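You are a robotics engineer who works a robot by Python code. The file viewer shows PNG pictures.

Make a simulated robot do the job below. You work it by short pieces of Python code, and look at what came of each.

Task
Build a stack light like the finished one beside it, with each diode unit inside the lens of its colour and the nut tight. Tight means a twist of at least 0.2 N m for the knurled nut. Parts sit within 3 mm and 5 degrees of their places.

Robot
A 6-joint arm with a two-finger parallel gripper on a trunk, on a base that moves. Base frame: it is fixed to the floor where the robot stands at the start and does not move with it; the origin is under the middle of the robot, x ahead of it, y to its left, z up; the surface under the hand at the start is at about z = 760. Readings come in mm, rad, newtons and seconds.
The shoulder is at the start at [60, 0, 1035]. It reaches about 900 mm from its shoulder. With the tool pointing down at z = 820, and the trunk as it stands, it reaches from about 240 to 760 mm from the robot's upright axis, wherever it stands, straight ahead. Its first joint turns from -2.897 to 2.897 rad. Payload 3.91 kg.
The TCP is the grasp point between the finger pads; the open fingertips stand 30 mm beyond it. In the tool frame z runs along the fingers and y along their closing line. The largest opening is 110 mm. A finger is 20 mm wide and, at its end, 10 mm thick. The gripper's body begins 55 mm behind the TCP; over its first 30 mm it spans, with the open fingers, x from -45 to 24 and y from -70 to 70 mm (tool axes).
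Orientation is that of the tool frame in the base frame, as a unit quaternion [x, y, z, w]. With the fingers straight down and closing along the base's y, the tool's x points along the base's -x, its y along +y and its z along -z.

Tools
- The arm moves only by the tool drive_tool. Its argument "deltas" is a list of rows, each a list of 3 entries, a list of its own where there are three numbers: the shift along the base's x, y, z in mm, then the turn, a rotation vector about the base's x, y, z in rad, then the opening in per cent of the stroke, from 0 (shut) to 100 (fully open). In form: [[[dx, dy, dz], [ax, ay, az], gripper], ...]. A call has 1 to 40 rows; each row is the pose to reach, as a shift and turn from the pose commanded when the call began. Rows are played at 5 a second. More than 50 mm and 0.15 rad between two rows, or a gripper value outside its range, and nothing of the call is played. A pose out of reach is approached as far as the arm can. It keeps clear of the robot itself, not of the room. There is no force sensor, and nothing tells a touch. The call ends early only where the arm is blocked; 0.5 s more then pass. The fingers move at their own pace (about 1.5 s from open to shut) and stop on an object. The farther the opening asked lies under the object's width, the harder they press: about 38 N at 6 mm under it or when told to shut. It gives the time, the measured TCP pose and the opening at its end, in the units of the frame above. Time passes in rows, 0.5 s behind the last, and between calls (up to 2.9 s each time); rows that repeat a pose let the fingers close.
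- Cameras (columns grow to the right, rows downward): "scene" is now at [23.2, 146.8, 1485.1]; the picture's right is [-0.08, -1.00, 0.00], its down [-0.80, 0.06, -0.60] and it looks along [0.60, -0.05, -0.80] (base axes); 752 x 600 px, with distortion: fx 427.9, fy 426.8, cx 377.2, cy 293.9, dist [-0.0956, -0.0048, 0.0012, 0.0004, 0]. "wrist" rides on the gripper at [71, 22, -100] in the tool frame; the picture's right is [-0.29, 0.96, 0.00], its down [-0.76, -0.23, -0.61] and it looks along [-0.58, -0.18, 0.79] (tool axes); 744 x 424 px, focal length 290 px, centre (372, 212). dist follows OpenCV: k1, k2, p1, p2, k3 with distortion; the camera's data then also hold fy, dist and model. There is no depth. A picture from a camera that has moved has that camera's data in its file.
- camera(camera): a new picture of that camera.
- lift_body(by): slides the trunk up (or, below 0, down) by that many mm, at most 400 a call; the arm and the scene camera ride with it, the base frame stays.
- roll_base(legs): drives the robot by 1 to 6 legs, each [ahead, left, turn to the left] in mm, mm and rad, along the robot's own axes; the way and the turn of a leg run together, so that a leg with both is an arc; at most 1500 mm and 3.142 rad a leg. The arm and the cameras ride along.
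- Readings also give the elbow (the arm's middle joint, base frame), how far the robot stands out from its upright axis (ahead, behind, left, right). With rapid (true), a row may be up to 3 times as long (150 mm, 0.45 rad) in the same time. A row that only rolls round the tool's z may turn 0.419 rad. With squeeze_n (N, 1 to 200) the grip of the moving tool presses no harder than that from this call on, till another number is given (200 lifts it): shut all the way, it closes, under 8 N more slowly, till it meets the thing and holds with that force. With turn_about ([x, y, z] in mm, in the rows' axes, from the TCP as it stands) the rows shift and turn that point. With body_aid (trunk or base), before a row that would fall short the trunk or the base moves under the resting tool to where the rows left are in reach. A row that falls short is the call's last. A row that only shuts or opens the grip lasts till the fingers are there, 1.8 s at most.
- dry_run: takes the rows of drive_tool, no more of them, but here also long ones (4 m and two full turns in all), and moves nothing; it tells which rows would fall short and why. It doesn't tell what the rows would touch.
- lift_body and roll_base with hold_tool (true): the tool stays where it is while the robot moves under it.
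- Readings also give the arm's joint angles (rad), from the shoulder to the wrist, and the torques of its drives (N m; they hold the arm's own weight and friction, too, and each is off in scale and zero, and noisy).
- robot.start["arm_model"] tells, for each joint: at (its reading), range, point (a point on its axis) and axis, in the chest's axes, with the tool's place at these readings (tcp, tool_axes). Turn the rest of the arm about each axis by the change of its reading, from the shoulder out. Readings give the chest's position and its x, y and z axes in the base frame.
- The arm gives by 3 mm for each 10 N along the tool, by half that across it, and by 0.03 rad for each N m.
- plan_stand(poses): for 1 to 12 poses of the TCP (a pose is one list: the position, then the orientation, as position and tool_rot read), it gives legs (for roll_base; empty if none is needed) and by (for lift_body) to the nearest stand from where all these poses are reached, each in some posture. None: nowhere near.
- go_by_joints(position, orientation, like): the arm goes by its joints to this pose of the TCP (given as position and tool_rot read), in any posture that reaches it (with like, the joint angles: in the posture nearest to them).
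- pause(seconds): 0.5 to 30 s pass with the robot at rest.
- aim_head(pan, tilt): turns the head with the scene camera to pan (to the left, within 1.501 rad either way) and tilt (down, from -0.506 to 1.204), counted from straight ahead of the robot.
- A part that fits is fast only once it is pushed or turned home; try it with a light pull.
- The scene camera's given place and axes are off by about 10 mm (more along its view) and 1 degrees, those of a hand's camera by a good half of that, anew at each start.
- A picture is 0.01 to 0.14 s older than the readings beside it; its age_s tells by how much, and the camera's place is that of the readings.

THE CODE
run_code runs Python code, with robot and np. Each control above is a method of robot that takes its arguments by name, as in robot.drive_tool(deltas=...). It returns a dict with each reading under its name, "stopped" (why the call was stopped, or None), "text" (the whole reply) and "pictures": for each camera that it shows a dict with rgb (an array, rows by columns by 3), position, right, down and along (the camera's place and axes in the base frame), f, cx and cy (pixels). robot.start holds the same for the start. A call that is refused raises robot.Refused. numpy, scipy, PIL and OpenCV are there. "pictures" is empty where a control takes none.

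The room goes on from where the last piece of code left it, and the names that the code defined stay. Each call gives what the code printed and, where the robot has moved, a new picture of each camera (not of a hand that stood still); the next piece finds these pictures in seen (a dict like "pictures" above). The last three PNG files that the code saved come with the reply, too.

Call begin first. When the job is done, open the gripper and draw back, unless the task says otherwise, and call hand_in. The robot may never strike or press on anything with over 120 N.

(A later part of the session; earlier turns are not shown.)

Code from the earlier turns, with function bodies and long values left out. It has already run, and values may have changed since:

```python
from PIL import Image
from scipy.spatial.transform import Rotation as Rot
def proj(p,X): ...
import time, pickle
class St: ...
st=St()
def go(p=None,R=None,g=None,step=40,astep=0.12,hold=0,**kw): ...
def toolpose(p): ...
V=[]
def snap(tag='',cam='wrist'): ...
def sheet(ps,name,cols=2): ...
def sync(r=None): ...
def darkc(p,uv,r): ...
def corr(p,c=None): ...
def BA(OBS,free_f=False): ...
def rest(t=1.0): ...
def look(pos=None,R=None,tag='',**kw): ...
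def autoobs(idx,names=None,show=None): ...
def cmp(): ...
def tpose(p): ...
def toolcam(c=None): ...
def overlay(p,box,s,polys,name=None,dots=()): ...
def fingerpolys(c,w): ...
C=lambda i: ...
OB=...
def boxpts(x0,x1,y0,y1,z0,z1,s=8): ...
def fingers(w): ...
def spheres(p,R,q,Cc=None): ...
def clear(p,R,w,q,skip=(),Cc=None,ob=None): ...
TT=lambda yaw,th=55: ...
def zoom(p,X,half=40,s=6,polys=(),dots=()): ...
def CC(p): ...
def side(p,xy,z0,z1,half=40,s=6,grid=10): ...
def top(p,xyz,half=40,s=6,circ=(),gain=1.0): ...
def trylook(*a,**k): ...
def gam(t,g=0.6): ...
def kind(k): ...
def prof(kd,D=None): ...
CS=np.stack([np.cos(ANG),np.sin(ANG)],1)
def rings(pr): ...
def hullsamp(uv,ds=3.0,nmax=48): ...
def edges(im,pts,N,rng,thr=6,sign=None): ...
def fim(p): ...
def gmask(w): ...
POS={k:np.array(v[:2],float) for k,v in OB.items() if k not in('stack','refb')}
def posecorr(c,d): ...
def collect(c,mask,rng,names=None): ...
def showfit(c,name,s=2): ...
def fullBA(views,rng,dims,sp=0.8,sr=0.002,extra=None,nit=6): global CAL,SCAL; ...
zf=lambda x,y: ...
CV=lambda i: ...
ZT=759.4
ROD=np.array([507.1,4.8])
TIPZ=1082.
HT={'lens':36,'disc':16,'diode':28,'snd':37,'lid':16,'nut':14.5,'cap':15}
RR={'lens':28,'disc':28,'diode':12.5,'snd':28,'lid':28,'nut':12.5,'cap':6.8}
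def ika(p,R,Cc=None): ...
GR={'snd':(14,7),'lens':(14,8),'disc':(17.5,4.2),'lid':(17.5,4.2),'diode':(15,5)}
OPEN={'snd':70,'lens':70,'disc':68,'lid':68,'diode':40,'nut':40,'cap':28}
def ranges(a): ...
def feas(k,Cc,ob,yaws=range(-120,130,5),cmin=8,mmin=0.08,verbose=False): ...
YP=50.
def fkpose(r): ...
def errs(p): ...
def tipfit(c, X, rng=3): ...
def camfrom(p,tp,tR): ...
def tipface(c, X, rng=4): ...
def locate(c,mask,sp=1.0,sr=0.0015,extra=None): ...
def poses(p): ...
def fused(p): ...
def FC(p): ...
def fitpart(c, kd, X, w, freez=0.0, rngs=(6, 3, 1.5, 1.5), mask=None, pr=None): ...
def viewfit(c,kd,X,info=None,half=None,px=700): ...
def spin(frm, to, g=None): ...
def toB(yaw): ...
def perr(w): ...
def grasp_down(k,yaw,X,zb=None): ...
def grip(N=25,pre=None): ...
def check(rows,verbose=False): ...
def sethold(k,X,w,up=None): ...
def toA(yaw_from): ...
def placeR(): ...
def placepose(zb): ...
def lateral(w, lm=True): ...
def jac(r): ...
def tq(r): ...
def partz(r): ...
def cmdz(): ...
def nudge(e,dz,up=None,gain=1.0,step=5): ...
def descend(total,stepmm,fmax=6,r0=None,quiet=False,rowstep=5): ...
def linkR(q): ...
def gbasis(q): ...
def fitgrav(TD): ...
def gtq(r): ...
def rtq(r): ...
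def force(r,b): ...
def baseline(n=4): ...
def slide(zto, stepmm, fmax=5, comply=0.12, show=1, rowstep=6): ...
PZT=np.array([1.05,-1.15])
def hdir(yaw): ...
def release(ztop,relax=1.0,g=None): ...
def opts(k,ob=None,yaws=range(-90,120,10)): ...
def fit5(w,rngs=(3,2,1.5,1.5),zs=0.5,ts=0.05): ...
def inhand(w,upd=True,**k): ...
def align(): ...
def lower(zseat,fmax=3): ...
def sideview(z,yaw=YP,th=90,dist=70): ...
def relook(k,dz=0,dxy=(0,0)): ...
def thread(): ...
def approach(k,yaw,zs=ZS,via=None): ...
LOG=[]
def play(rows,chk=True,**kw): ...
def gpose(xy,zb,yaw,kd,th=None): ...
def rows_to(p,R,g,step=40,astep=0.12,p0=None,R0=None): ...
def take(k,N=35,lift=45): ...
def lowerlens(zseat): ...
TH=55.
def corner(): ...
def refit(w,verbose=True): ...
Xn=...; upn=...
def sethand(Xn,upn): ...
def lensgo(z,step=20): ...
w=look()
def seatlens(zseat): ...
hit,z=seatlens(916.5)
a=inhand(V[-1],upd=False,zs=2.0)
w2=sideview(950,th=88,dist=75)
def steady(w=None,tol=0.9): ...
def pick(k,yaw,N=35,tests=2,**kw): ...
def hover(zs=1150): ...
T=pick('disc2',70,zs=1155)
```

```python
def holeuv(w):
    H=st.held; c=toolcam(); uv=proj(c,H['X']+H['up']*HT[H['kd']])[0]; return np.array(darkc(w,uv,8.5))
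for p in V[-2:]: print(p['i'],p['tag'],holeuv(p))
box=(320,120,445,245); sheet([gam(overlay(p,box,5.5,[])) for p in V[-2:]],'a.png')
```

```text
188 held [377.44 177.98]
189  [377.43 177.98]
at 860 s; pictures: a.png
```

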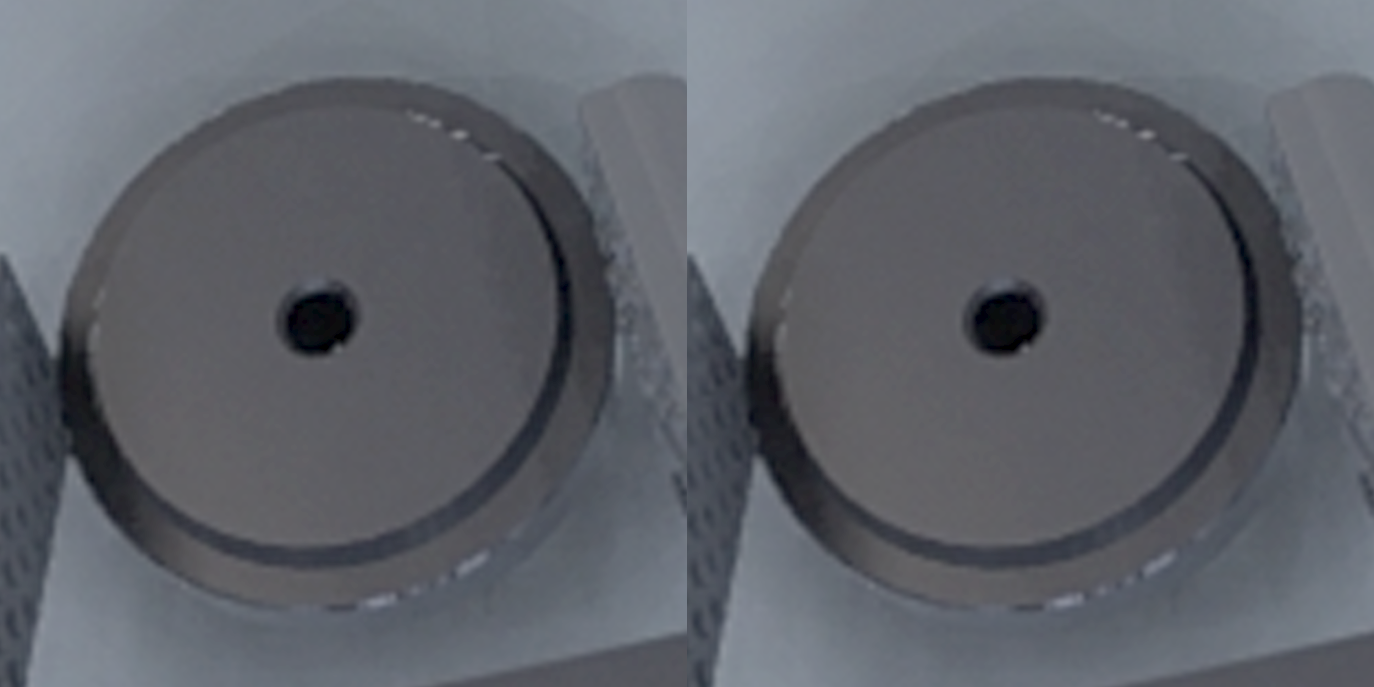

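```python
def steady(w=None,tol=None):
    w=w or look(); H=st.held; c=toolcam(); U=Rot.align_vectors([H['up']],[[0,0,1]])[0]; RG=rings(prof(H['kd']))
    a,b,t,pts,N,P=hullsamp(proj(c,U.apply(RG)+H['X']),1.2,200); mk=gmask(w['rd']['gripper_width'])
    m=(mk[pts[:,1].round().astype(int),pts[:,0].round().astype(int)]==0)&(N[:,1]<-0.4)
    e,ok,G=edges(fim(w),pts[m],N[m],2.0,thr=5); off=((e-pts[m])*N[m]).sum(1); good=(ok&(np.abs(off)<0.7)).mean()
    print(' steady %.2f offset %.2f px'%(good,np.median(off[ok]) if ok.any() else 99),'w',w['rd']['gripper_width'])
    if good<0.5:
        Image.fromarray(overlay(w,(300,100,460,260),4.5,[np.vstack([P,P[:1]])])).save('slip.png'); raise RuntimeError('shifted in the grip')
steady(V[-1]); w=look(st.p+[0,0,45]); steady(w); inhand(w); st.skip=(); st.chkheld=True
Image.fromarray(hover()).save('a.png')
```

```text
steady 1.00 offset 0.01 px w 54.4
 steady 1.00 offset -0.03 px w 54.4
 fit5 X [-14.33   0.14  31.52] lean 0.0 deg shift [-0.09 -0.05  0.19] n 147 mad 0.04
 steady 0.99 offset -0.01 px w 54.4
 fit5 X [-14.39   0.14  31.64] lean 0.3 deg shift [-0.09 -0.    0.08] n 147 mad 0.07
 fit5 X [-14.45   0.14  31.7 ] lean 0.3 deg shift [-0.08  0.01  0.03] n 148 mad 0.08
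 lateral [-0.58  0.47] by source [[-0.7, 1.5], [-0.6, 0.1], [-0.7, 0.3], [-0.5, 0.8]] z 1097.4 tilt [-8.68 -3.49]
 lateral [0.73 0.5 ] by source [[0.8, 1.6], [1.0, 0.6], [0.5, 0.6], [0.9, 0.4]] z 1091.9 tilt [1.76 3.64]
 lateral [0.72 0.6 ] by source [[0.4, 1.4], [0.9, 0.5], [0.6, 0.2], [0.8, 1.0]] z 1088.3 tilt [1.57 5.39]
 lateral [-0.17  0.83] by source [[-0.2, 1.6], [-0.3, 1.3], [-0.4, 0.9], [0.1, 0.5]] z 1086.8 tilt [2.24 4.67]
 lateral [-0.58  0.48] by source [[0.1, 0.9], [-0.7, 1.1], [-0.7, 0.1], [-0.4, 0.5]] z 1086.0 tilt [1.53 5.09]
at 885 s; pictures: scene, wrist, a.png
```

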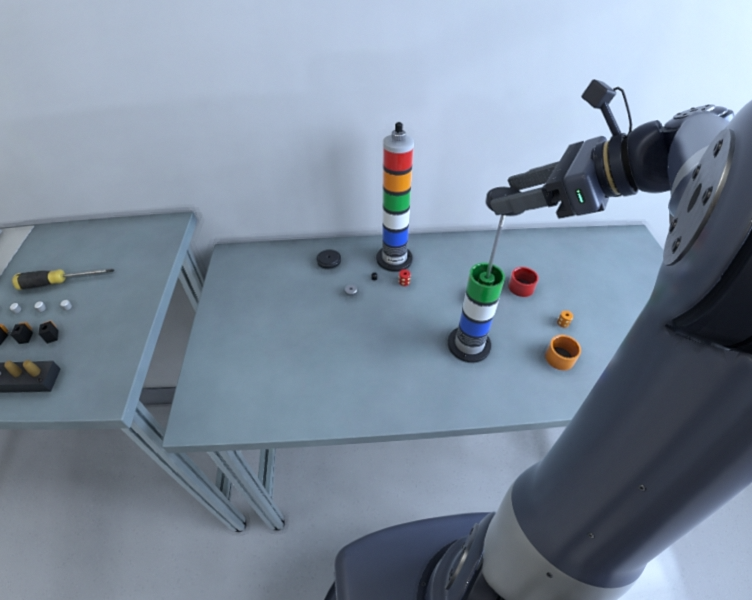

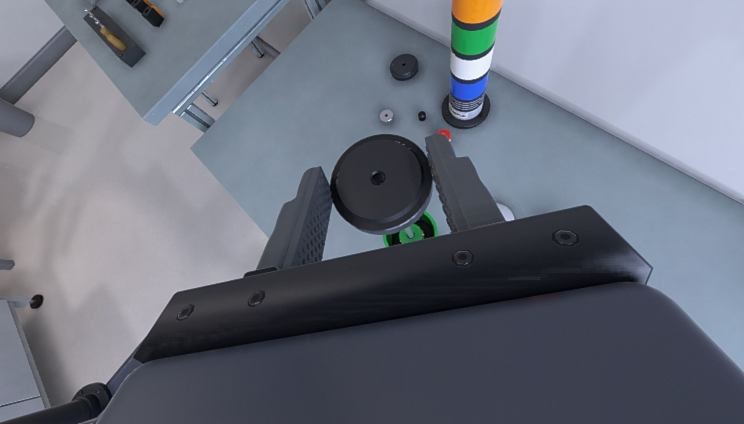

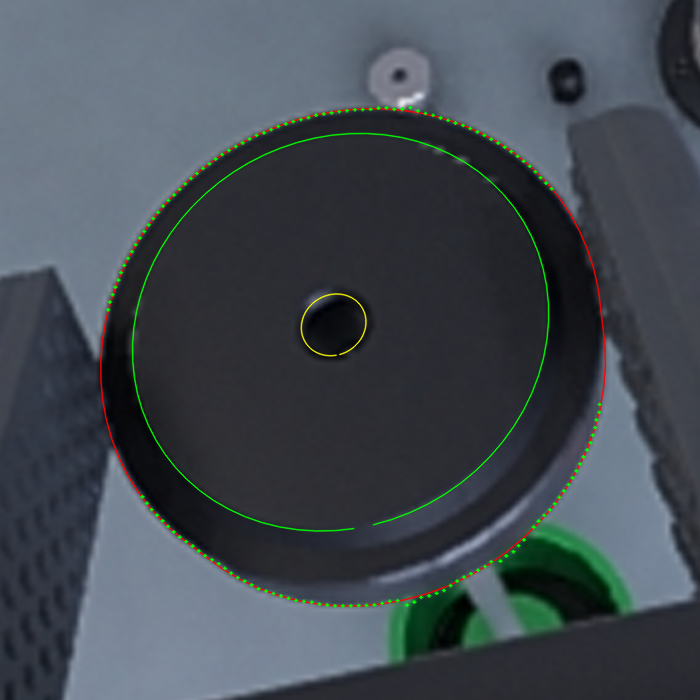

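```python
nudge([-0.58,0.48],-0.5,None,0.5)
thread(); hit,z=lower(947.8,fmax=5); assert hit and abs(z-947.8)<1.8
release(964,relax=2); go(st.p+[0,0,10]); w2=sideview(965,th=88,dist=75)
Image.fromarray(side(w2,ROD,875,980,45,6.6)).save('a.png')
go(st.p+[0,0,40],TT(YP,TH)); opts('dO',yaws=range(20,110,5))
```

```text
cmd 1081.3 z 1081.4 xy [ 0.31 -1.29] F [ 0.34  0.33 -0.39]
  cmd 1077.3 z 1079.0 xy [ 0.41 -2.15] F [0.17 0.18 0.12]
  cmd 1074.0 z 1075.5 xy [ 0.91 -1.06] F [-1.25 -0.69  0.63]
  cmd 1060.0 z 1060.3 xy [ 1.16 -0.78] F [-0.18 -0.    0.08]
  cmd 1000.0 z 1000.7 xy [ 0.12 -1.2 ] F [1.64 2.14 0.52]
  cmd 952.8 z 953.9 xy [-0.38 -1.24] F [ 1.49 -0.52  0.72]
  cmd 949.8 z 951.2 xy [ 0.85 -0.7 ] F [-0.48 -0.21  0.54]
  cmd 946.8 z 948.6 xy [ 0.47 -1.  ] F [-0.73  0.01  5.02]
 contact True z 948.6 expected 947.8
35 (7.5, 'LO', 'body') margin 0.42 q5..7 [1.15 1.12 0.82] [0.96 1.59 1.62]
40 (13.7, 'LO', 'fing') margin 0.33 q5..7 [1.08 1.19 0.83] [0.96 1.68 1.59]
45 (16.3, 'LO', 'fing') margin 0.24 q5..7 [1.02 1.26 0.84] [0.97 1.76 1.57]
50 (18.3, 'LO', 'fing') margin 0.16 q5..7 [0.96 1.33 0.84] [0.97 1.85 1.55]
55 (19.6, 'LO', 'fing') margin 0.07 q5..7 [0.91 1.41 0.84] [0.98 1.93 1.53]
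at 915 s; pictures: scene, wrist, a.png
```

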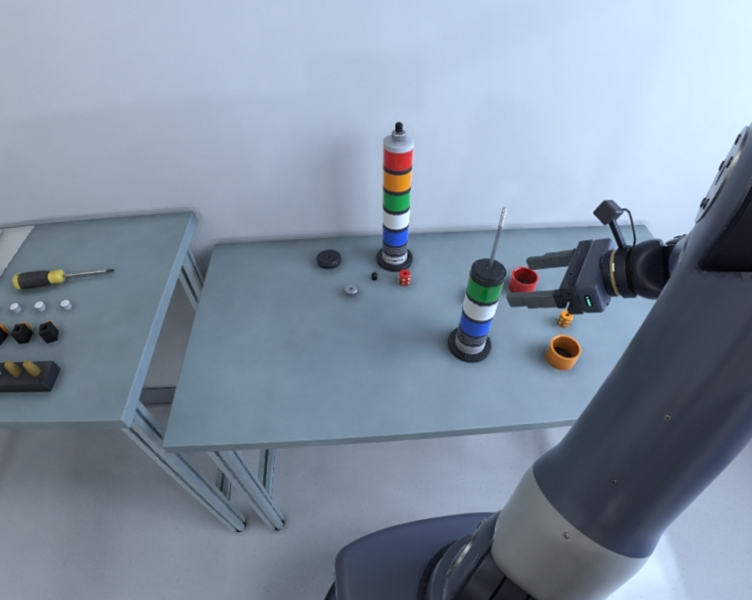

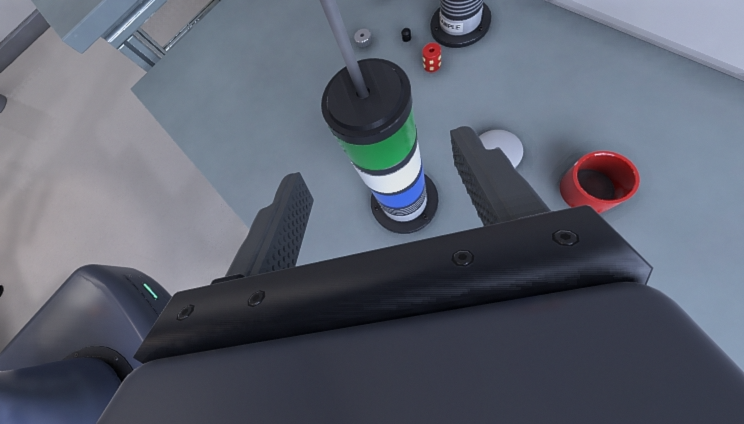

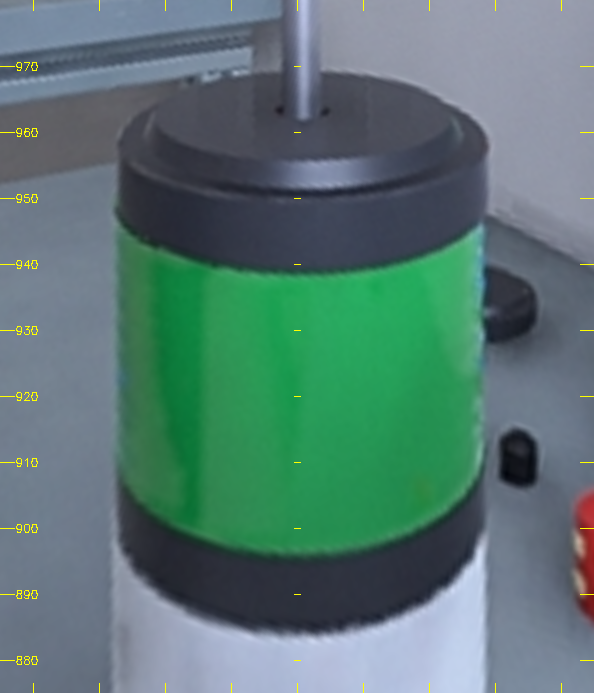

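```python
T=pick('dO',50,N=30,tests=1,zs=1000); go([480,-130,1000]); T.append(hover()); sheet(T,'a.png')
```

```text
seen [ 530.46 -199.84  759.86] map [ 529.51 -199.95] 53 0.19
 dz 18 part [ 530.35 -200.9   761.27] 76 0.32 tcp-target [ 0.09  0.39 19.49] rot [1.1  1.65 3.67]
 dz 0 part [ 530.31 -200.48  760.89] 88 0.23 tcp-target [-0.92  0.6  -0.9 ] rot [ 2.68  2.23 -6.11]
 hold [-15.42   1.1   26.82]
 width 22.7
 fit5 X [-15.4    0.21  26.84] lean -0.8 deg shift [ 0.13 -0.89  0.18] n 53 mad 0.11
 steady 1.00 offset 0.00 px w 22.7
 steady 0.00 offset -1.64 px w 22.7
Traceback (most recent call last):
  File "code74", line 2, in <module>
    T=pick('dO',50,N=30,tests=1,zs=1000); go([480,-130,1000]); T.append(hover()); sheet(T,'a.png')
  File "code70", line 16, in pick
    w=look(p0+[0,0,45]); steady(w,1.3); inhand(w); st.skip=(); st.chkheld=True
                         ~~~~~~^^^^^^^
  File "code72", line 9, in steady
    Image.fromarray(overlay(w,(300,100,460,260),4.5,[np.vstack([P,P[:1]])])).save('slip.png'); raise RuntimeError('shifted in the grip')
                                                                                               ^^^^^^^^^^^^^^^^^^^^^^^^^^^^^^^^^^^^^^^^^
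RuntimeError: shifted in the grip
at 936 s; pictures: scene, wrist, slip.png
```

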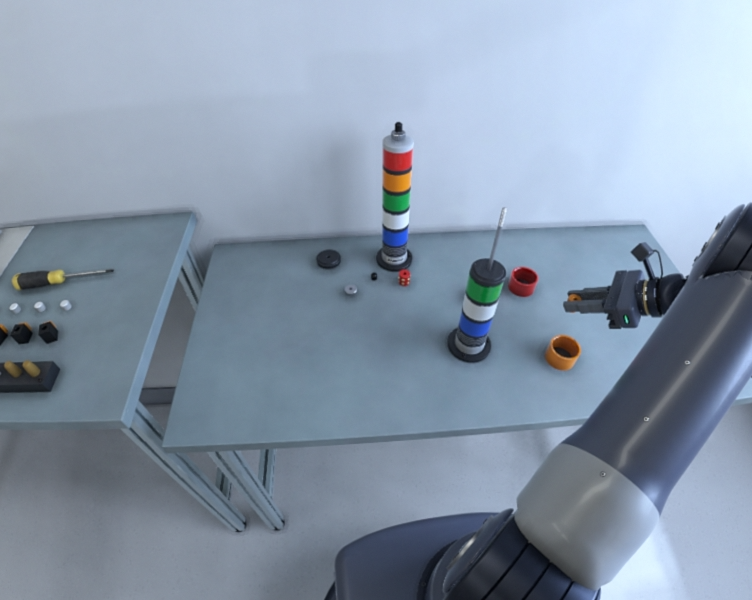

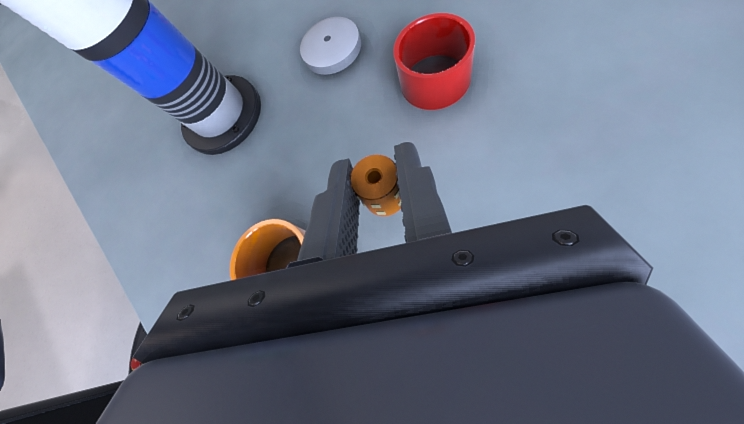

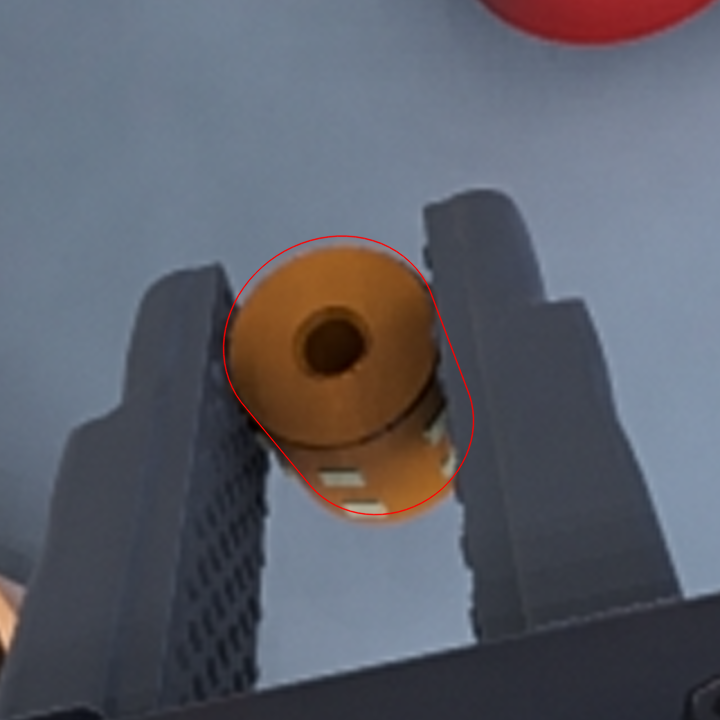

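```python
Xn,upn,img=refit(V[-1]); print('slid',(Xn-st.held['X'])@st.held['up'],(Xn-st.held['X'])); sethand(Xn,upn)
def quick():
    r=robot.camera(camera='wrist'); p=dict(r['pictures']['wrist']); return p
def hole(p,uv0): return np.array(darkc(p,uv0,9.5))
st.skip=('table',); st.chkheld=False
go(st.p+[0,0,ZT+1.2+9-cmdz()[2]]); p0=st.p.copy(); rest(0.5)
uv=hole(quick(),proj(toolcam(),st.held['X']+st.held['up']*27.5)[0]); uv00=uv.copy(); print(uv)
def trial(name,fn,n):
    global uv
    out=[]; t0=st.last['time_s']
    for i in range(n):
        fn(); u2=hole(quick(),uv); d=np.linalg.norm(u2-uv); out.append(d); uv=u2
        if np.linalg.norm(uv-uv00)>3.5: break
    print(name,'%.0f s'%(st.last['time_s']-t0),np.round(out,2),'total',uv-uv00,'w',st.last['gripper_width'])
    return np.linalg.norm(uv-uv00)<=3.5
t0=time.time()
ok=trial('rest',lambda:rest(3),8)
if ok: ok=trial('updown',lambda:play([(p0+[0,0,z],st.R,0) for z in (2,7,15,22,25,22,15,7,2,0)],chk=False),15)
print(time.time()-t0)
```

```text
fit5 X [-17.85  -0.04  28.03] lean 2.2 deg shift [ 0.33 -0.26 -0.11] n 51 mad 0.10
slid -2.6920912661974237 [-2.44 -0.25  1.2 ]
[373.83 176.18]
rest 24 s [0.01 0.03 0.05 0.09 0.06 0.03 0.05 0.05] total [-0.03  0.03] w 22.7
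updown 35 s [0.03 0.06 0.1  0.05 0.06 0.11 0.08 0.08 0.01 0.08 0.08 0.05 0.04 0.05 0.1 ] total [-0.05  0.09] w 22.7
63.14483451843262
at 996 s; pictures: scene, wrist
```

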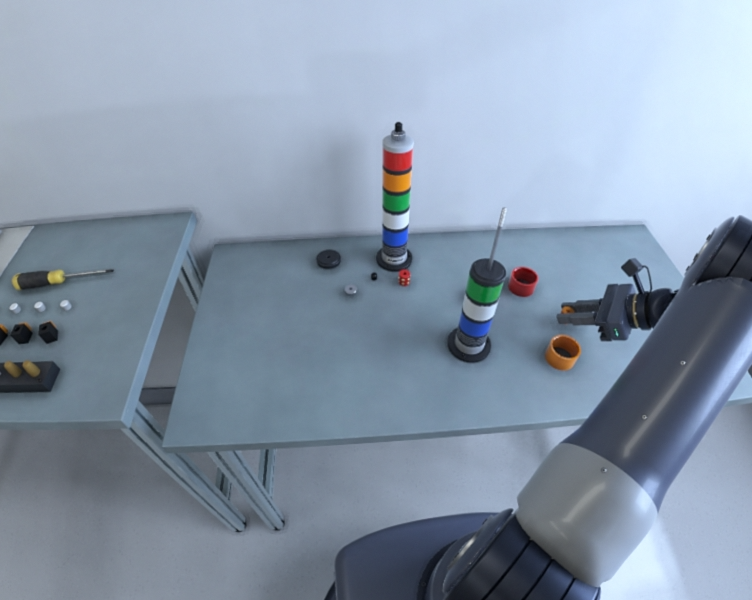

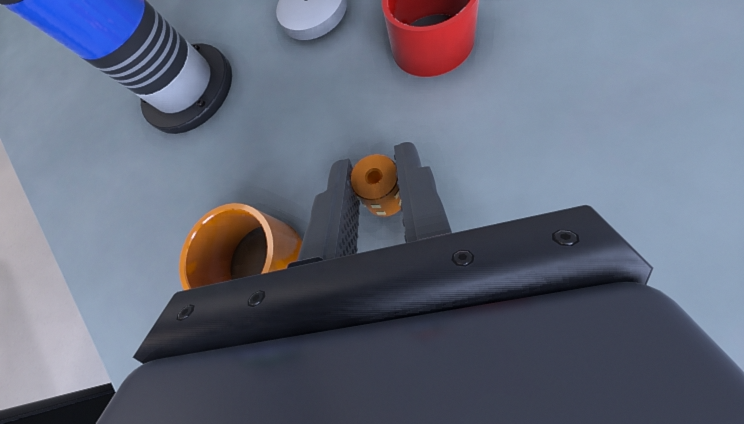

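```python
def setdown(k):
    st.skip=('table',k); st.chkheld=False; baseline(1)
    go(st.p+[0,0,ZT+1.2+3-cmdz()[2]]); hit=slide(ZT-3,1.0,fmax=2,show=99); X=partz(st.last)
    go(st.p+[0,0,0.5]); kd=st.held['kd']; st.held=None
    go(g=(st.last['gripper_width']+3)/1.1); go(g=OPEN[kd]); POS[k]=X[:2]; OB[k]=(*X[:2],RR[kd],ZT+HT[kd]); return X
def regrasp(k,yaw,N):
    X=np.r_[POS[k],ZT]; w=look(st.p+[0,0,8]); st.lw=w['i']; X,info=fitpart(FC(w),kind(k),X,st.last['gripper_width'],1.0,rngs=(5,3,1.5))
    p,R=gpose(X[:2],ZT,yaw,kind(k)); ep,eR=perr(w); w=look(p-ep,eR.inv()*R,step=8); st.lw=w['i']
    st.X,info=fitpart(FC(w),kind(k),X,st.last['gripper_width'],1.0,rngs=(4,2,1.5)); return take(k,N,lift=6)
RES=[]
def experiment(N,yaw,n=7):
    global uv,uv00,p0
    setdown('dO'); regrasp('dO',yaw,N); p0=st.p.copy()
    uv=hole(quick(),proj(toolcam(),st.held['X']+st.held['up']*27.5)[0]); uv00=uv.copy()
    trial('N=%d yaw=%d'%(N,yaw),lambda:play([(p0+[0,0,z],st.R,0) for z in (2,7,15,22,25,22,15,7,2,0)],chk=False),n)
    RES.append((N,yaw,st.last['gripper_width'],np.linalg.norm(uv-uv00)))
import io,contextlib
t0=time.time()
for N,yaw in [(30,50),(30,56),(30,62),(30,53),(30,59)]:
    buf=io.StringIO()
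    with contextlib.redirect_stdout(buf): experiment(N,yaw)
    print(buf.getvalue().splitlines()[-1])
print(time.time()-t0)
```

```text
N=30 yaw=50 16 s [0.03 0.01 0.09 0.14 0.05 0.03 0.08] total [-0.02  0.02] w 22.6
N=30 yaw=56 16 s [0.07 0.19 0.18 0.03 0.03 0.08 0.07] total [-0.01  0.13] w 22.8
N=30 yaw=62 16 s [0.11 0.03 0.03 0.04 0.02 0.09 0.08] total [-0.12  0.16] w 22.3
N=30 yaw=53 16 s [0.09 0.02 0.02 0.03 0.04 0.06 0.06] total [-0.12  0.01] w 22.6
N=30 yaw=59 5 s [0.11 5.23] total [ 0.92 -5.11] w 22.2
158.66280794143677
at 1127 s; pictures: scene, wrist
```

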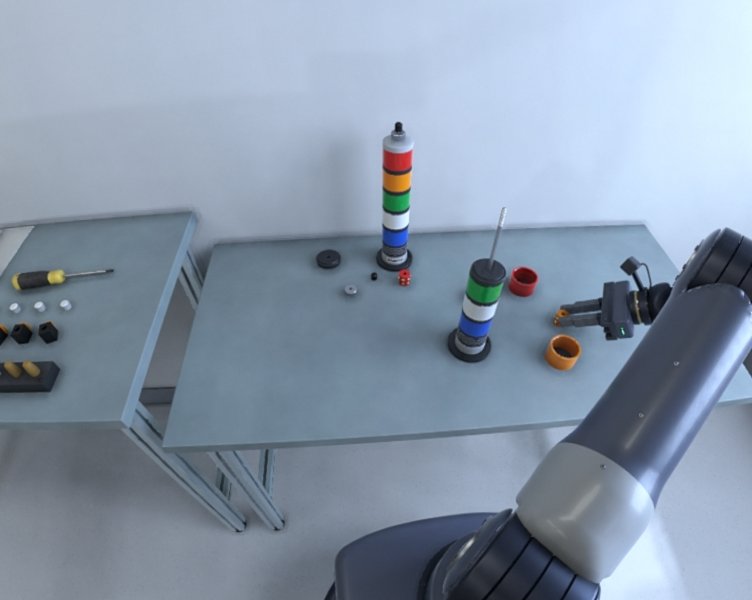

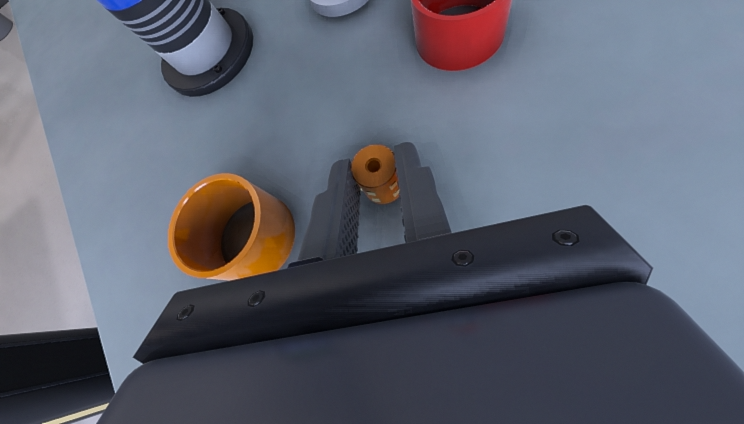

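```python
print([(l['time_s'],l['gripper_width']) for l in LOG[-8:]])
w=look(); Xo=st.held['X'].copy(); uo=st.held['up'].copy()
hd=np.array([np.cos(np.radians(55)),0,np.sin(np.radians(55))]); st.held['X']=Xo+4*hd
Xn,upn,img=refit(w); print('down',(Xn-Xo)@uo,'fwd',(Xn-Xo)@hd,'theta',np.degrees(np.arctan2(upn[0],-upn[2]))); sethand(Xn,upn)
print(partz(st.last),force(st.last,st.b))
ids=[p['i'] for p in V if p['tag']=='held'][-6:]
sheet([overlay(V[i],(340,130,410,230),4.8,[]) for i in ids]+[overlay(w,(340,130,410,230),4.8,[])],'a.png',4); Image.fromarray(img).save('b.png')
print([V[i]['rd']['gripper_width'] for i in ids])
```

```text
[(1115.2, 43.9), (1115.8, 43.9), (1117.3, 43.9), (1119.1, 28.8), (1119.9, 22.7), (1120.9, 22.7), (1124.3, 22.7), (1126.7, 22.2)]
 fit5 X [-15.55   0.29  36.12] lean -0.6 deg shift [-0.88 -0.06  1.12] n 56 mad 0.09
down -4.349068746381755 fwd 7.261758800826003 theta 55.789902352603875
[ 533.81 -194.83  761.98] [-0.08  0.17  0.29]
[22.7, 22.6, 22.4, 22.4, 22.6, 22.7]
at 1128 s; pictures: scene, wrist, a.png, b.png
```

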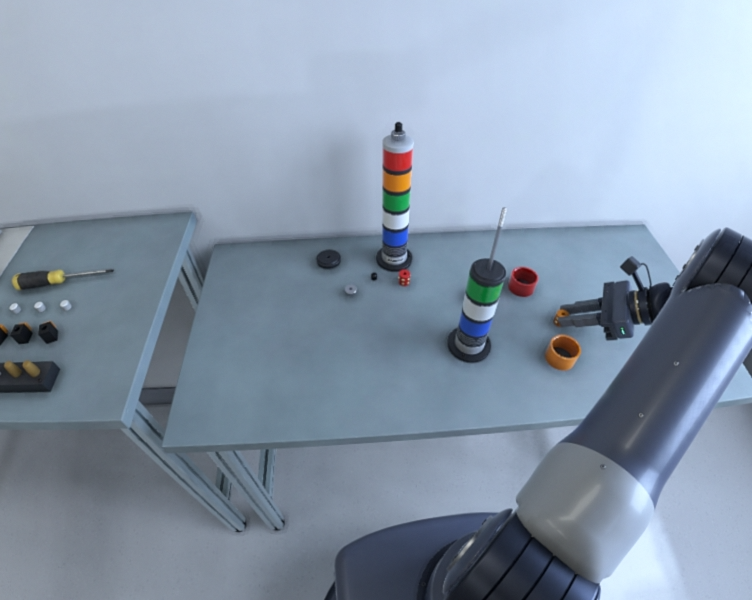

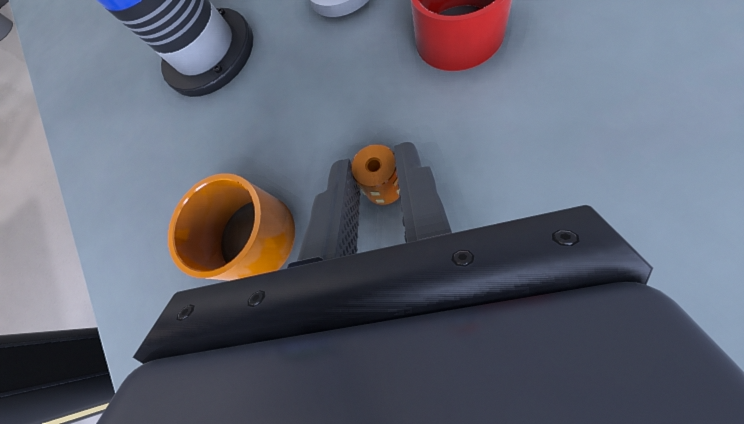

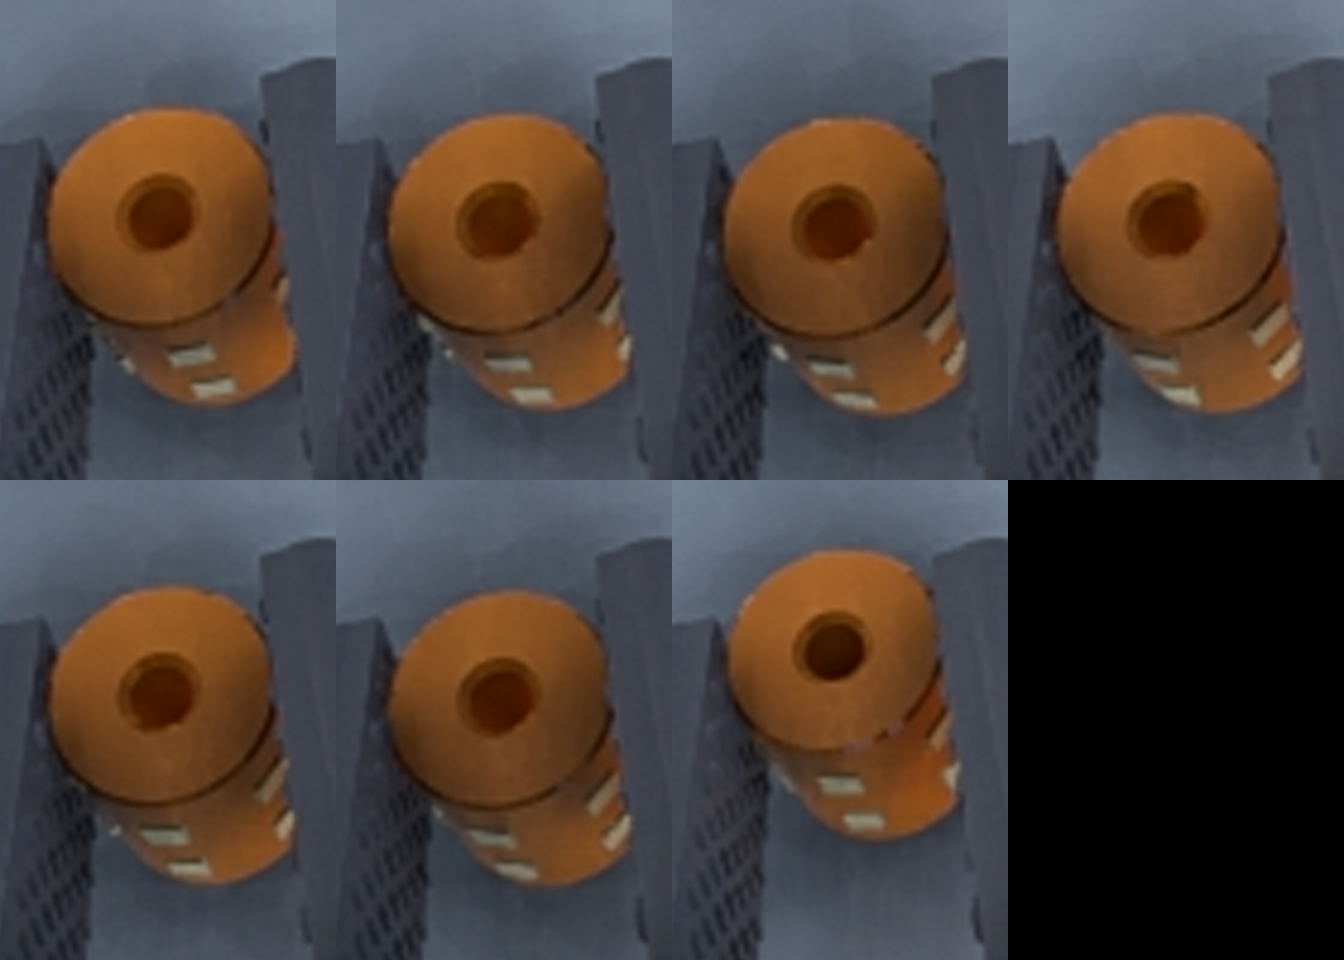

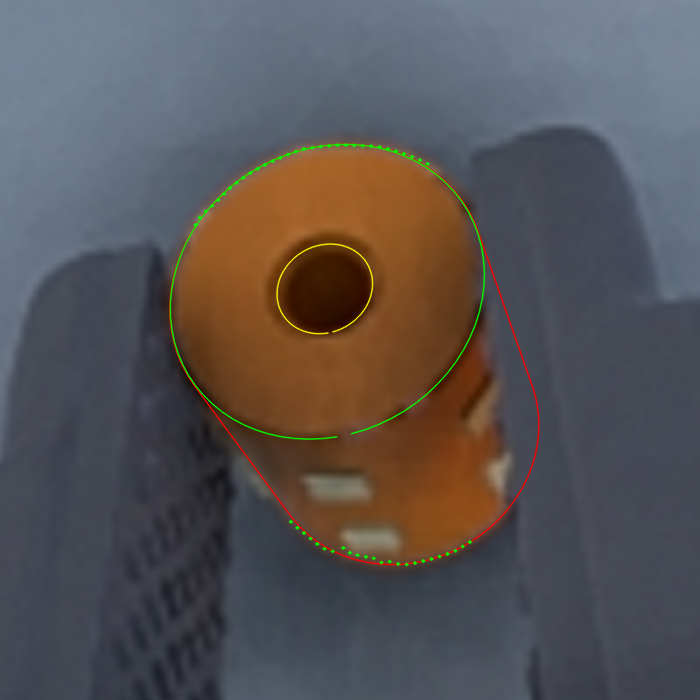

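```python
def rows_to(p,R,g,step=40,astep=0.12,p0=None,R0=None):
    p0=st.p if p0 is None else p0; R0=st.R if R0 is None else R0
    if st.held: step=min(step,36)
    dp=np.array(p,float)-p0; rv=(R*R0.inv()).as_rotvec()
    n=max(1,int(np.ceil(max(np.linalg.norm(dp)/step,np.linalg.norm(rv)/astep))))
    v=np.ones(n)
    if st.held and n>=3: v=np.r_[.5,np.ones(n-1),.5]
    s=np.cumsum(v)/v.sum()
    return [(p0+dp*a,Rot.from_rotvec(rv*a)*R0,g) for a in s]
def path(pts):
    # one call through several waypoints
    rows=[]; p0,R0=st.p,st.R
    for p,R in pts:
        rows+=rows_to(p,R,st.g,p0=p0,R0=R0); p0,R0=np.array(p,float),R
    return play(rows)
def look(pos=None,R=None,tag='',**kw):
    if pos is not None or R is not None: go(pos,R,**kw)
    rest(0.5 if st.held else 1.0); return snap(tag)
def track(w):
    try: steady(w); return inhand(w,ts=0.02)
    except RuntimeError:
        Xn,upn,img=refit(w); print(' REFIT shift',Xn-st.held['X']); sethand(Xn,upn); Image.fromarray(img).save('slip.png'); raise
def carry(via):
    st.skip=(); st.chkheld=True; st.b=np.zeros(6)
    p,R=placepose(TIPZ+30); path([(v,Rv or R) for v,Rv in via]+[(p,R)])
    st.skip=('rod',); st.chkheld=False
    p,R=placepose(TIPZ+14); w=look(p,R,step=16); img=track(w); st.b=0.5*(rtq(LOG[-1])+rtq(st.last)); e,z,up=lateral(w)
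    nudge(e,-5,up,0.75); w=look(); steady(w); e,z,up=lateral(w)
    nudge(e,TIPZ+4-z,up,0.5); w=look(); steady(w); e,z,up=lateral(w)
    if np.linalg.norm(e)>0.6: nudge(e,-1,None,0.5)
    return img
def lift(k,N=38):
    img=take(k,N,lift=45); return img
X=setdown('dO'); print(X)
GR['diode']=(11,4)
w=look(st.p+[0,0,40]); st.lw=w['i']; X,info=fitpart(FC(w),'diode',np.r_[POS['dO'],ZT],st.last['gripper_width'],0.7,rngs=(5,3,1.5)); print(X,info['mad'])
st.X,c,info=grasp_down('dO',50,X); a=viewfit(c,'diode',st.X,info)
b=lift('dO'); c_=carry([([540,-110,1000],None),([530,-70,1145],None)]); thread()
hit,z=lower(964.6); assert hit and abs(z-964.6)<2.2
release(993); w=look(tag='placed'); sheet([a,b,c_,zoom(w,np.r_[ROD,970],70,5)],'a.png')
GR['lens']=(11,4); opts('LO',yaws=range(0,90,10))
```

```text
cmd 760.6 z 762.8 xy [  25.93 -199.72] F [0.31 0.23 1.37]
  cmd 759.6 z 763.0 xy [  26.16 -200.1 ] F [-1.69 -0.58  4.95]
[ 533.26 -195.3   763.  ]
[ 533.65 -193.89  759.96] 0.26
 dz 18 part [ 533.45 -194.38  760.96] 78 0.22 tcp-target [ 1.19  0.5  16.84] rot [-0.99  1.82 -0.89]
 dz 0 part [ 533.73 -194.22  760.81] 88 0.18 tcp-target [-1.41 -0.1   1.65] rot [-0.25  1.29 -1.52]
 hold [-17.38   1.02  26.83]
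 width 22.6
 fit5 X [-17.83   0.25  26.26] lean 0.2 deg shift [-0.49 -0.77 -0.61] n 48 mad 0.05
 steady 1.00 offset -0.08 px w 22.6
 fit5 X [-17.83   0.2   26.4 ] lean 0.2 deg shift [-0.03 -0.04  0.09] n 52 mad 0.14
 lateral [0.99 0.68] by source [[0.8, 0.6], [1.2, 0.7], [1.1, 0.7], [0.8, 0.7]] z 1095.7 tilt [-9.52  1.32]
 steady 1.00 offset -0.05 px w 22.6
 lateral [-0.4  -0.28] by source [[-0.3, -0.1], [-0.2, 0.0], [-0.7, 0.1], [-0.2, -0.8]] z 1090.9 tilt [ 0.82 -1.49]
 steady 1.00 offset -0.05 px w 22.6
 lateral [ 0.1  -0.12] by source [[0.0, -0.3], [-0.5, 0.0], [0.4, 0.3], [0.1, -0.6]] z 1086.3 tilt [-0.18 -0.86]
  cmd 1082.0 z 1082.9 xy [1.49 0.46] F [-0.47  0.2   2.58]
  cmd 1078.0 z 1078.1 xy [ 1.21 -0.54] F [-0.59 -0.56  0.62]
  cmd 1074.0 z 1074.1 xy [ 0.23 -0.83] F [ 1.26 -0.3  -0.3 ]
  cmd 1059.0 z 1059.6 xy [-0.05 -0.72] F [-0.89 -0.36  0.49]
  cmd 1048.0 z 1048.0 xy [-0.04 -1.05] F [ 1.9  -0.77  0.79]
  cmd 988.0 z 988.3 xy [ 0.64 -1.83] F [-0.44  1.54  0.02]
  cmd 969.6 z 970.2 xy [ 0.5  -1.47] F [-0.48 -0.31  0.63]
  cmd 966.6 z 967.4 xy [ 1.33 -0.5 ] F [-0.94 -0.24  0.4 ]
  cmd 963.6 z 965.4 xy [ 0.48 -0.57] F [1.81 0.03 3.72]
 contact True z 965.3 expected 964.6
0 (24.1, 'table', 'body') margin 0.65 q5..7 [1.98 0.82 0.31] [0.9  1.04 1.88]
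10 (24.1, 'table', 'body') margin 0.74 q5..7 [1.7  0.87 0.42] [0.94 1.21 1.74]
20 (24.1, 'table', 'body') margin 0.63 q5..7 [1.46 0.94 0.51] [0.96 1.38 1.63]
30 (24.1, 'table', 'body') margin 0.47 q5..7 [1.26 1.04 0.58] [0.96 1.54 1.53]
40 (24.1, 'table', 'body') margin 0.32 q5..7 [1.09 1.14 0.62] [0.95 1.69 1.46]
50 (24.1, 'table', 'body') margin 0.17 q5..7 [0.96 1.26 0.64] [0.94 1.84 1.39]
at 1173 s; pictures: scene, wrist, a.png
```

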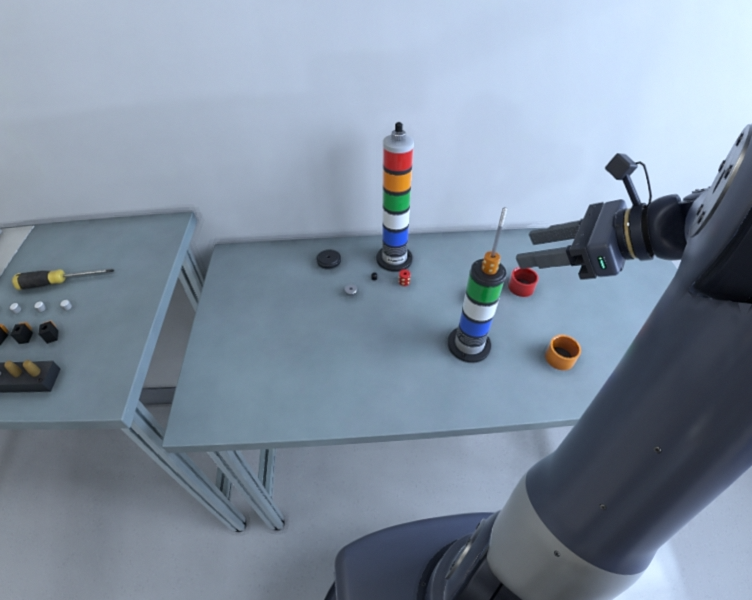

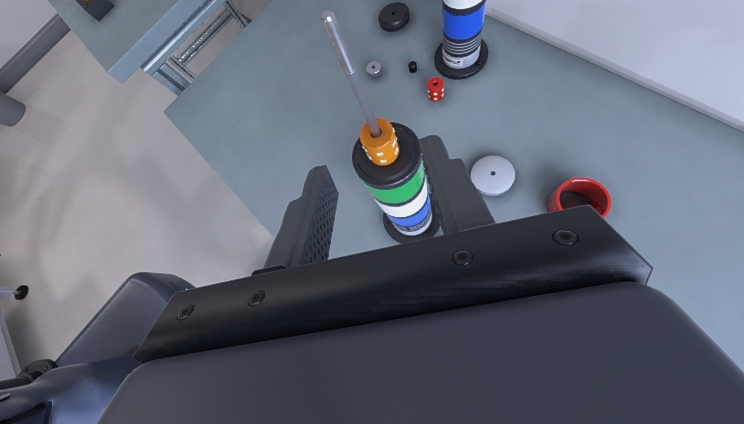

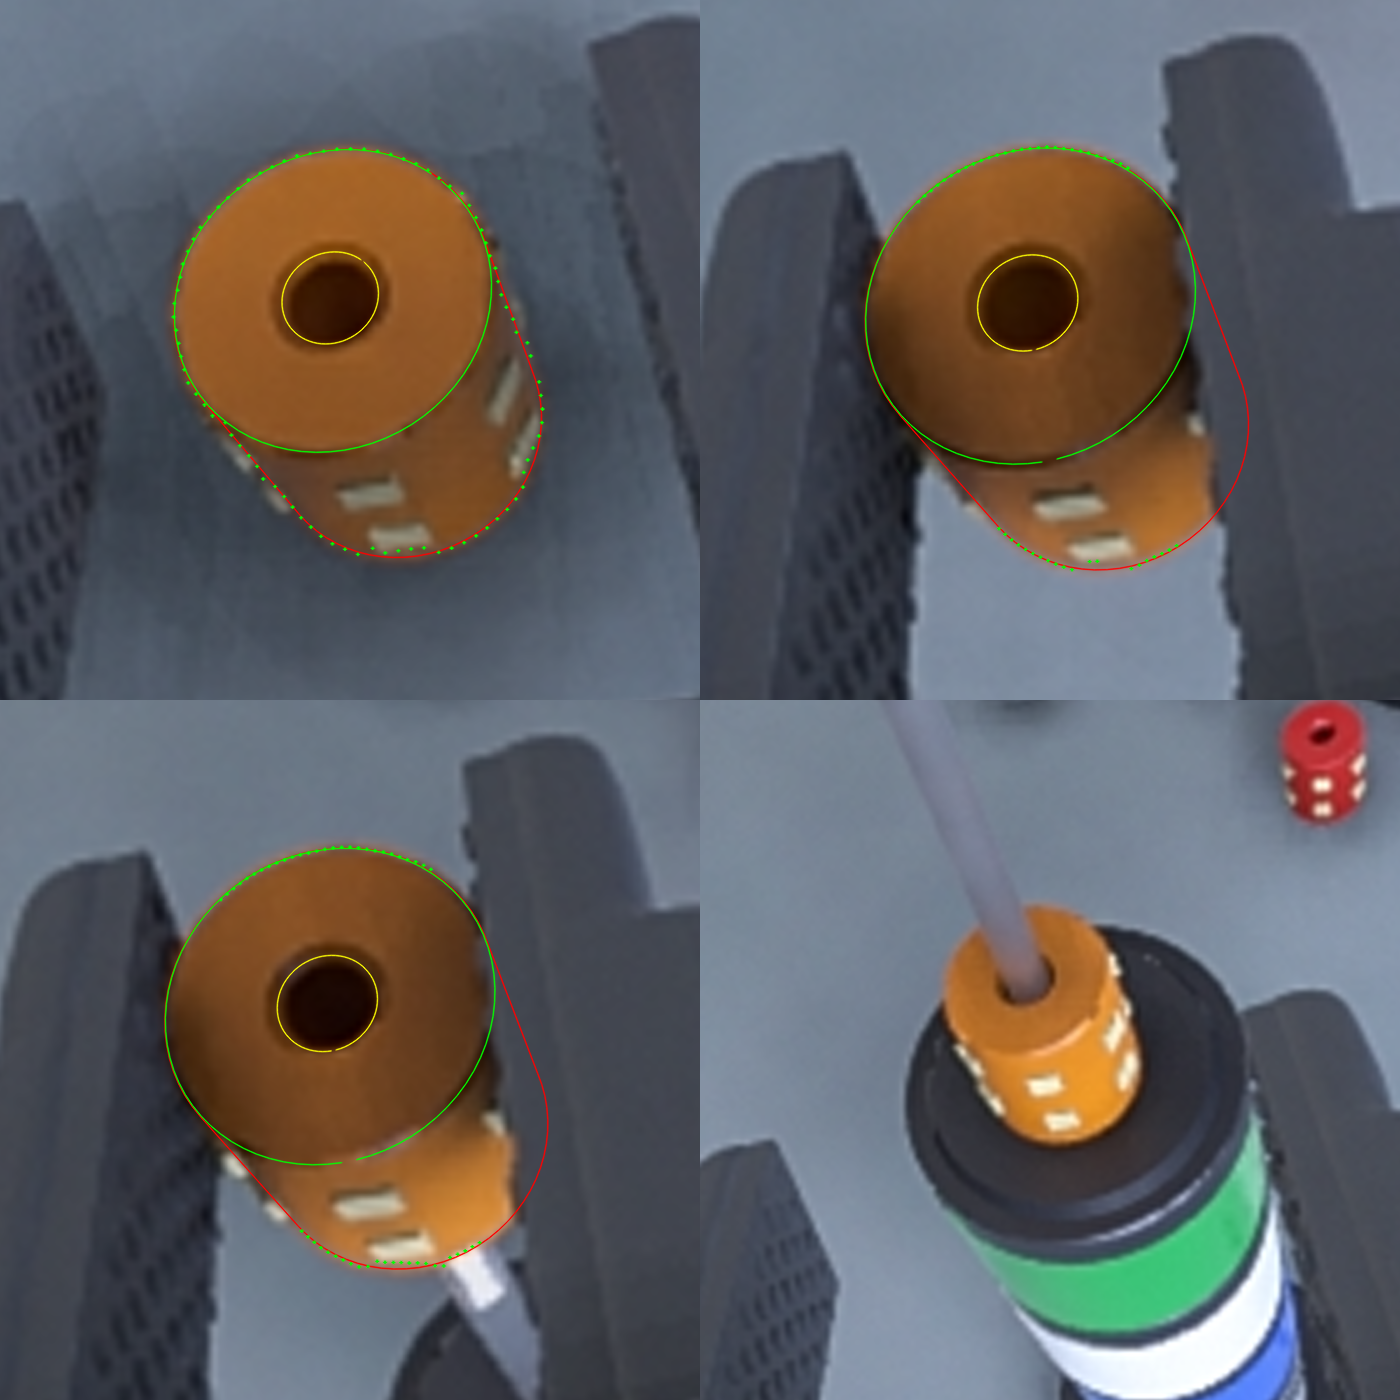

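```python
def carrylens(via,zseat):
    st.skip=(); st.chkheld=True; st.b=np.zeros(6)
    p,R=placepose(TIPZ+22); path([(v,Rv or R) for v,Rv in via]+[(p,R)])
    st.skip=('rod','stack'); st.chkheld=False
    w=look(); steady(w); img=fit5(w)[2]; st.b=0.5*(rtq(LOG[-1])+rtq(st.last))
    lensgo(zseat+38,step=30); w=look(); steady(w)
    return img
a=approach('LO',30,zs=1020); F=force(st.last,np.zeros(6)); assert np.linalg.norm(F)<2.5,F
b=lift('LO'); c_=carrylens([([520,-120,950],None),([530,-95,1140],None)],962.4)
hit,z=seatlens(962.4); assert hit and abs(z-962.4)<1.8
release(998,relax=1.5); go(st.p+[0,0,10]); w2=sideview(995,th=88,dist=75)
sheet([a,b,c_,side(w2,ROD,905,1010,45,6.6)],'a.png'); go(st.p+[0,0,40],TT(YP,TH))
```

```text
seen [ 449.55 -160.68  759.41] map [ 451.46 -158.76] 61 0.36
 dz 18 part [ 451.22 -160.18  756.43] 82 0.7 tcp-target [-2.41 -0.31 15.37] rot [ 4.87  0.68 -4.77]
 dz 0 part [ 451.79 -159.64  761.2 ] 91 0.12 tcp-target [-0.11 -2.06  0.64] rot [-4.72  2.57  4.63]
 hold [-16.05  -1.75  26.21]
 width 54.8
 fit5 X [-15.97   0.1   26.21] lean -1.1 deg shift [0.28 1.85 0.29] n 105 mad 0.13
 steady 0.98 offset 0.01 px w 54.8
 fit5 X [-15.84   0.23  26.35] lean 0.7 deg shift [ 0.    0.12 -0.05] n 105 mad 0.06
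  off [0.18 1.4 ] [-1.99  6.6 ]
 steady 0.92 offset -0.01 px w 54.8
  off [-0.16  1.69] [-1.59  5.75]
  off [0.74 0.12] [-3.09 -3.79]
  off [ 0.13 -1.41] [-0.85  4.15]
  cmd 966.4 z 966.5 xy [ 0.55 -1.84] F [ 0.5  -0.31 -0.01]
  cmd 964.4 z 965.3 xy [ 0.78 -0.83] F [-0.04 -0.48 -0.4 ]
  cmd 962.4 z 963.2 xy [ 0.23 -1.64] F [1.08 0.16 0.73]
  cmd 961.4 z 963.1 xy [ 0.94 -1.21] F [-1.08 -0.5   3.94]
  cmd 960.4 z 963.0 xy [ 1.08 -1.45] F [-0.71 -1.21  6.71]
 contact True z 963.1 expected 962.4
at 1209 s; pictures: scene, wrist, a.png
```

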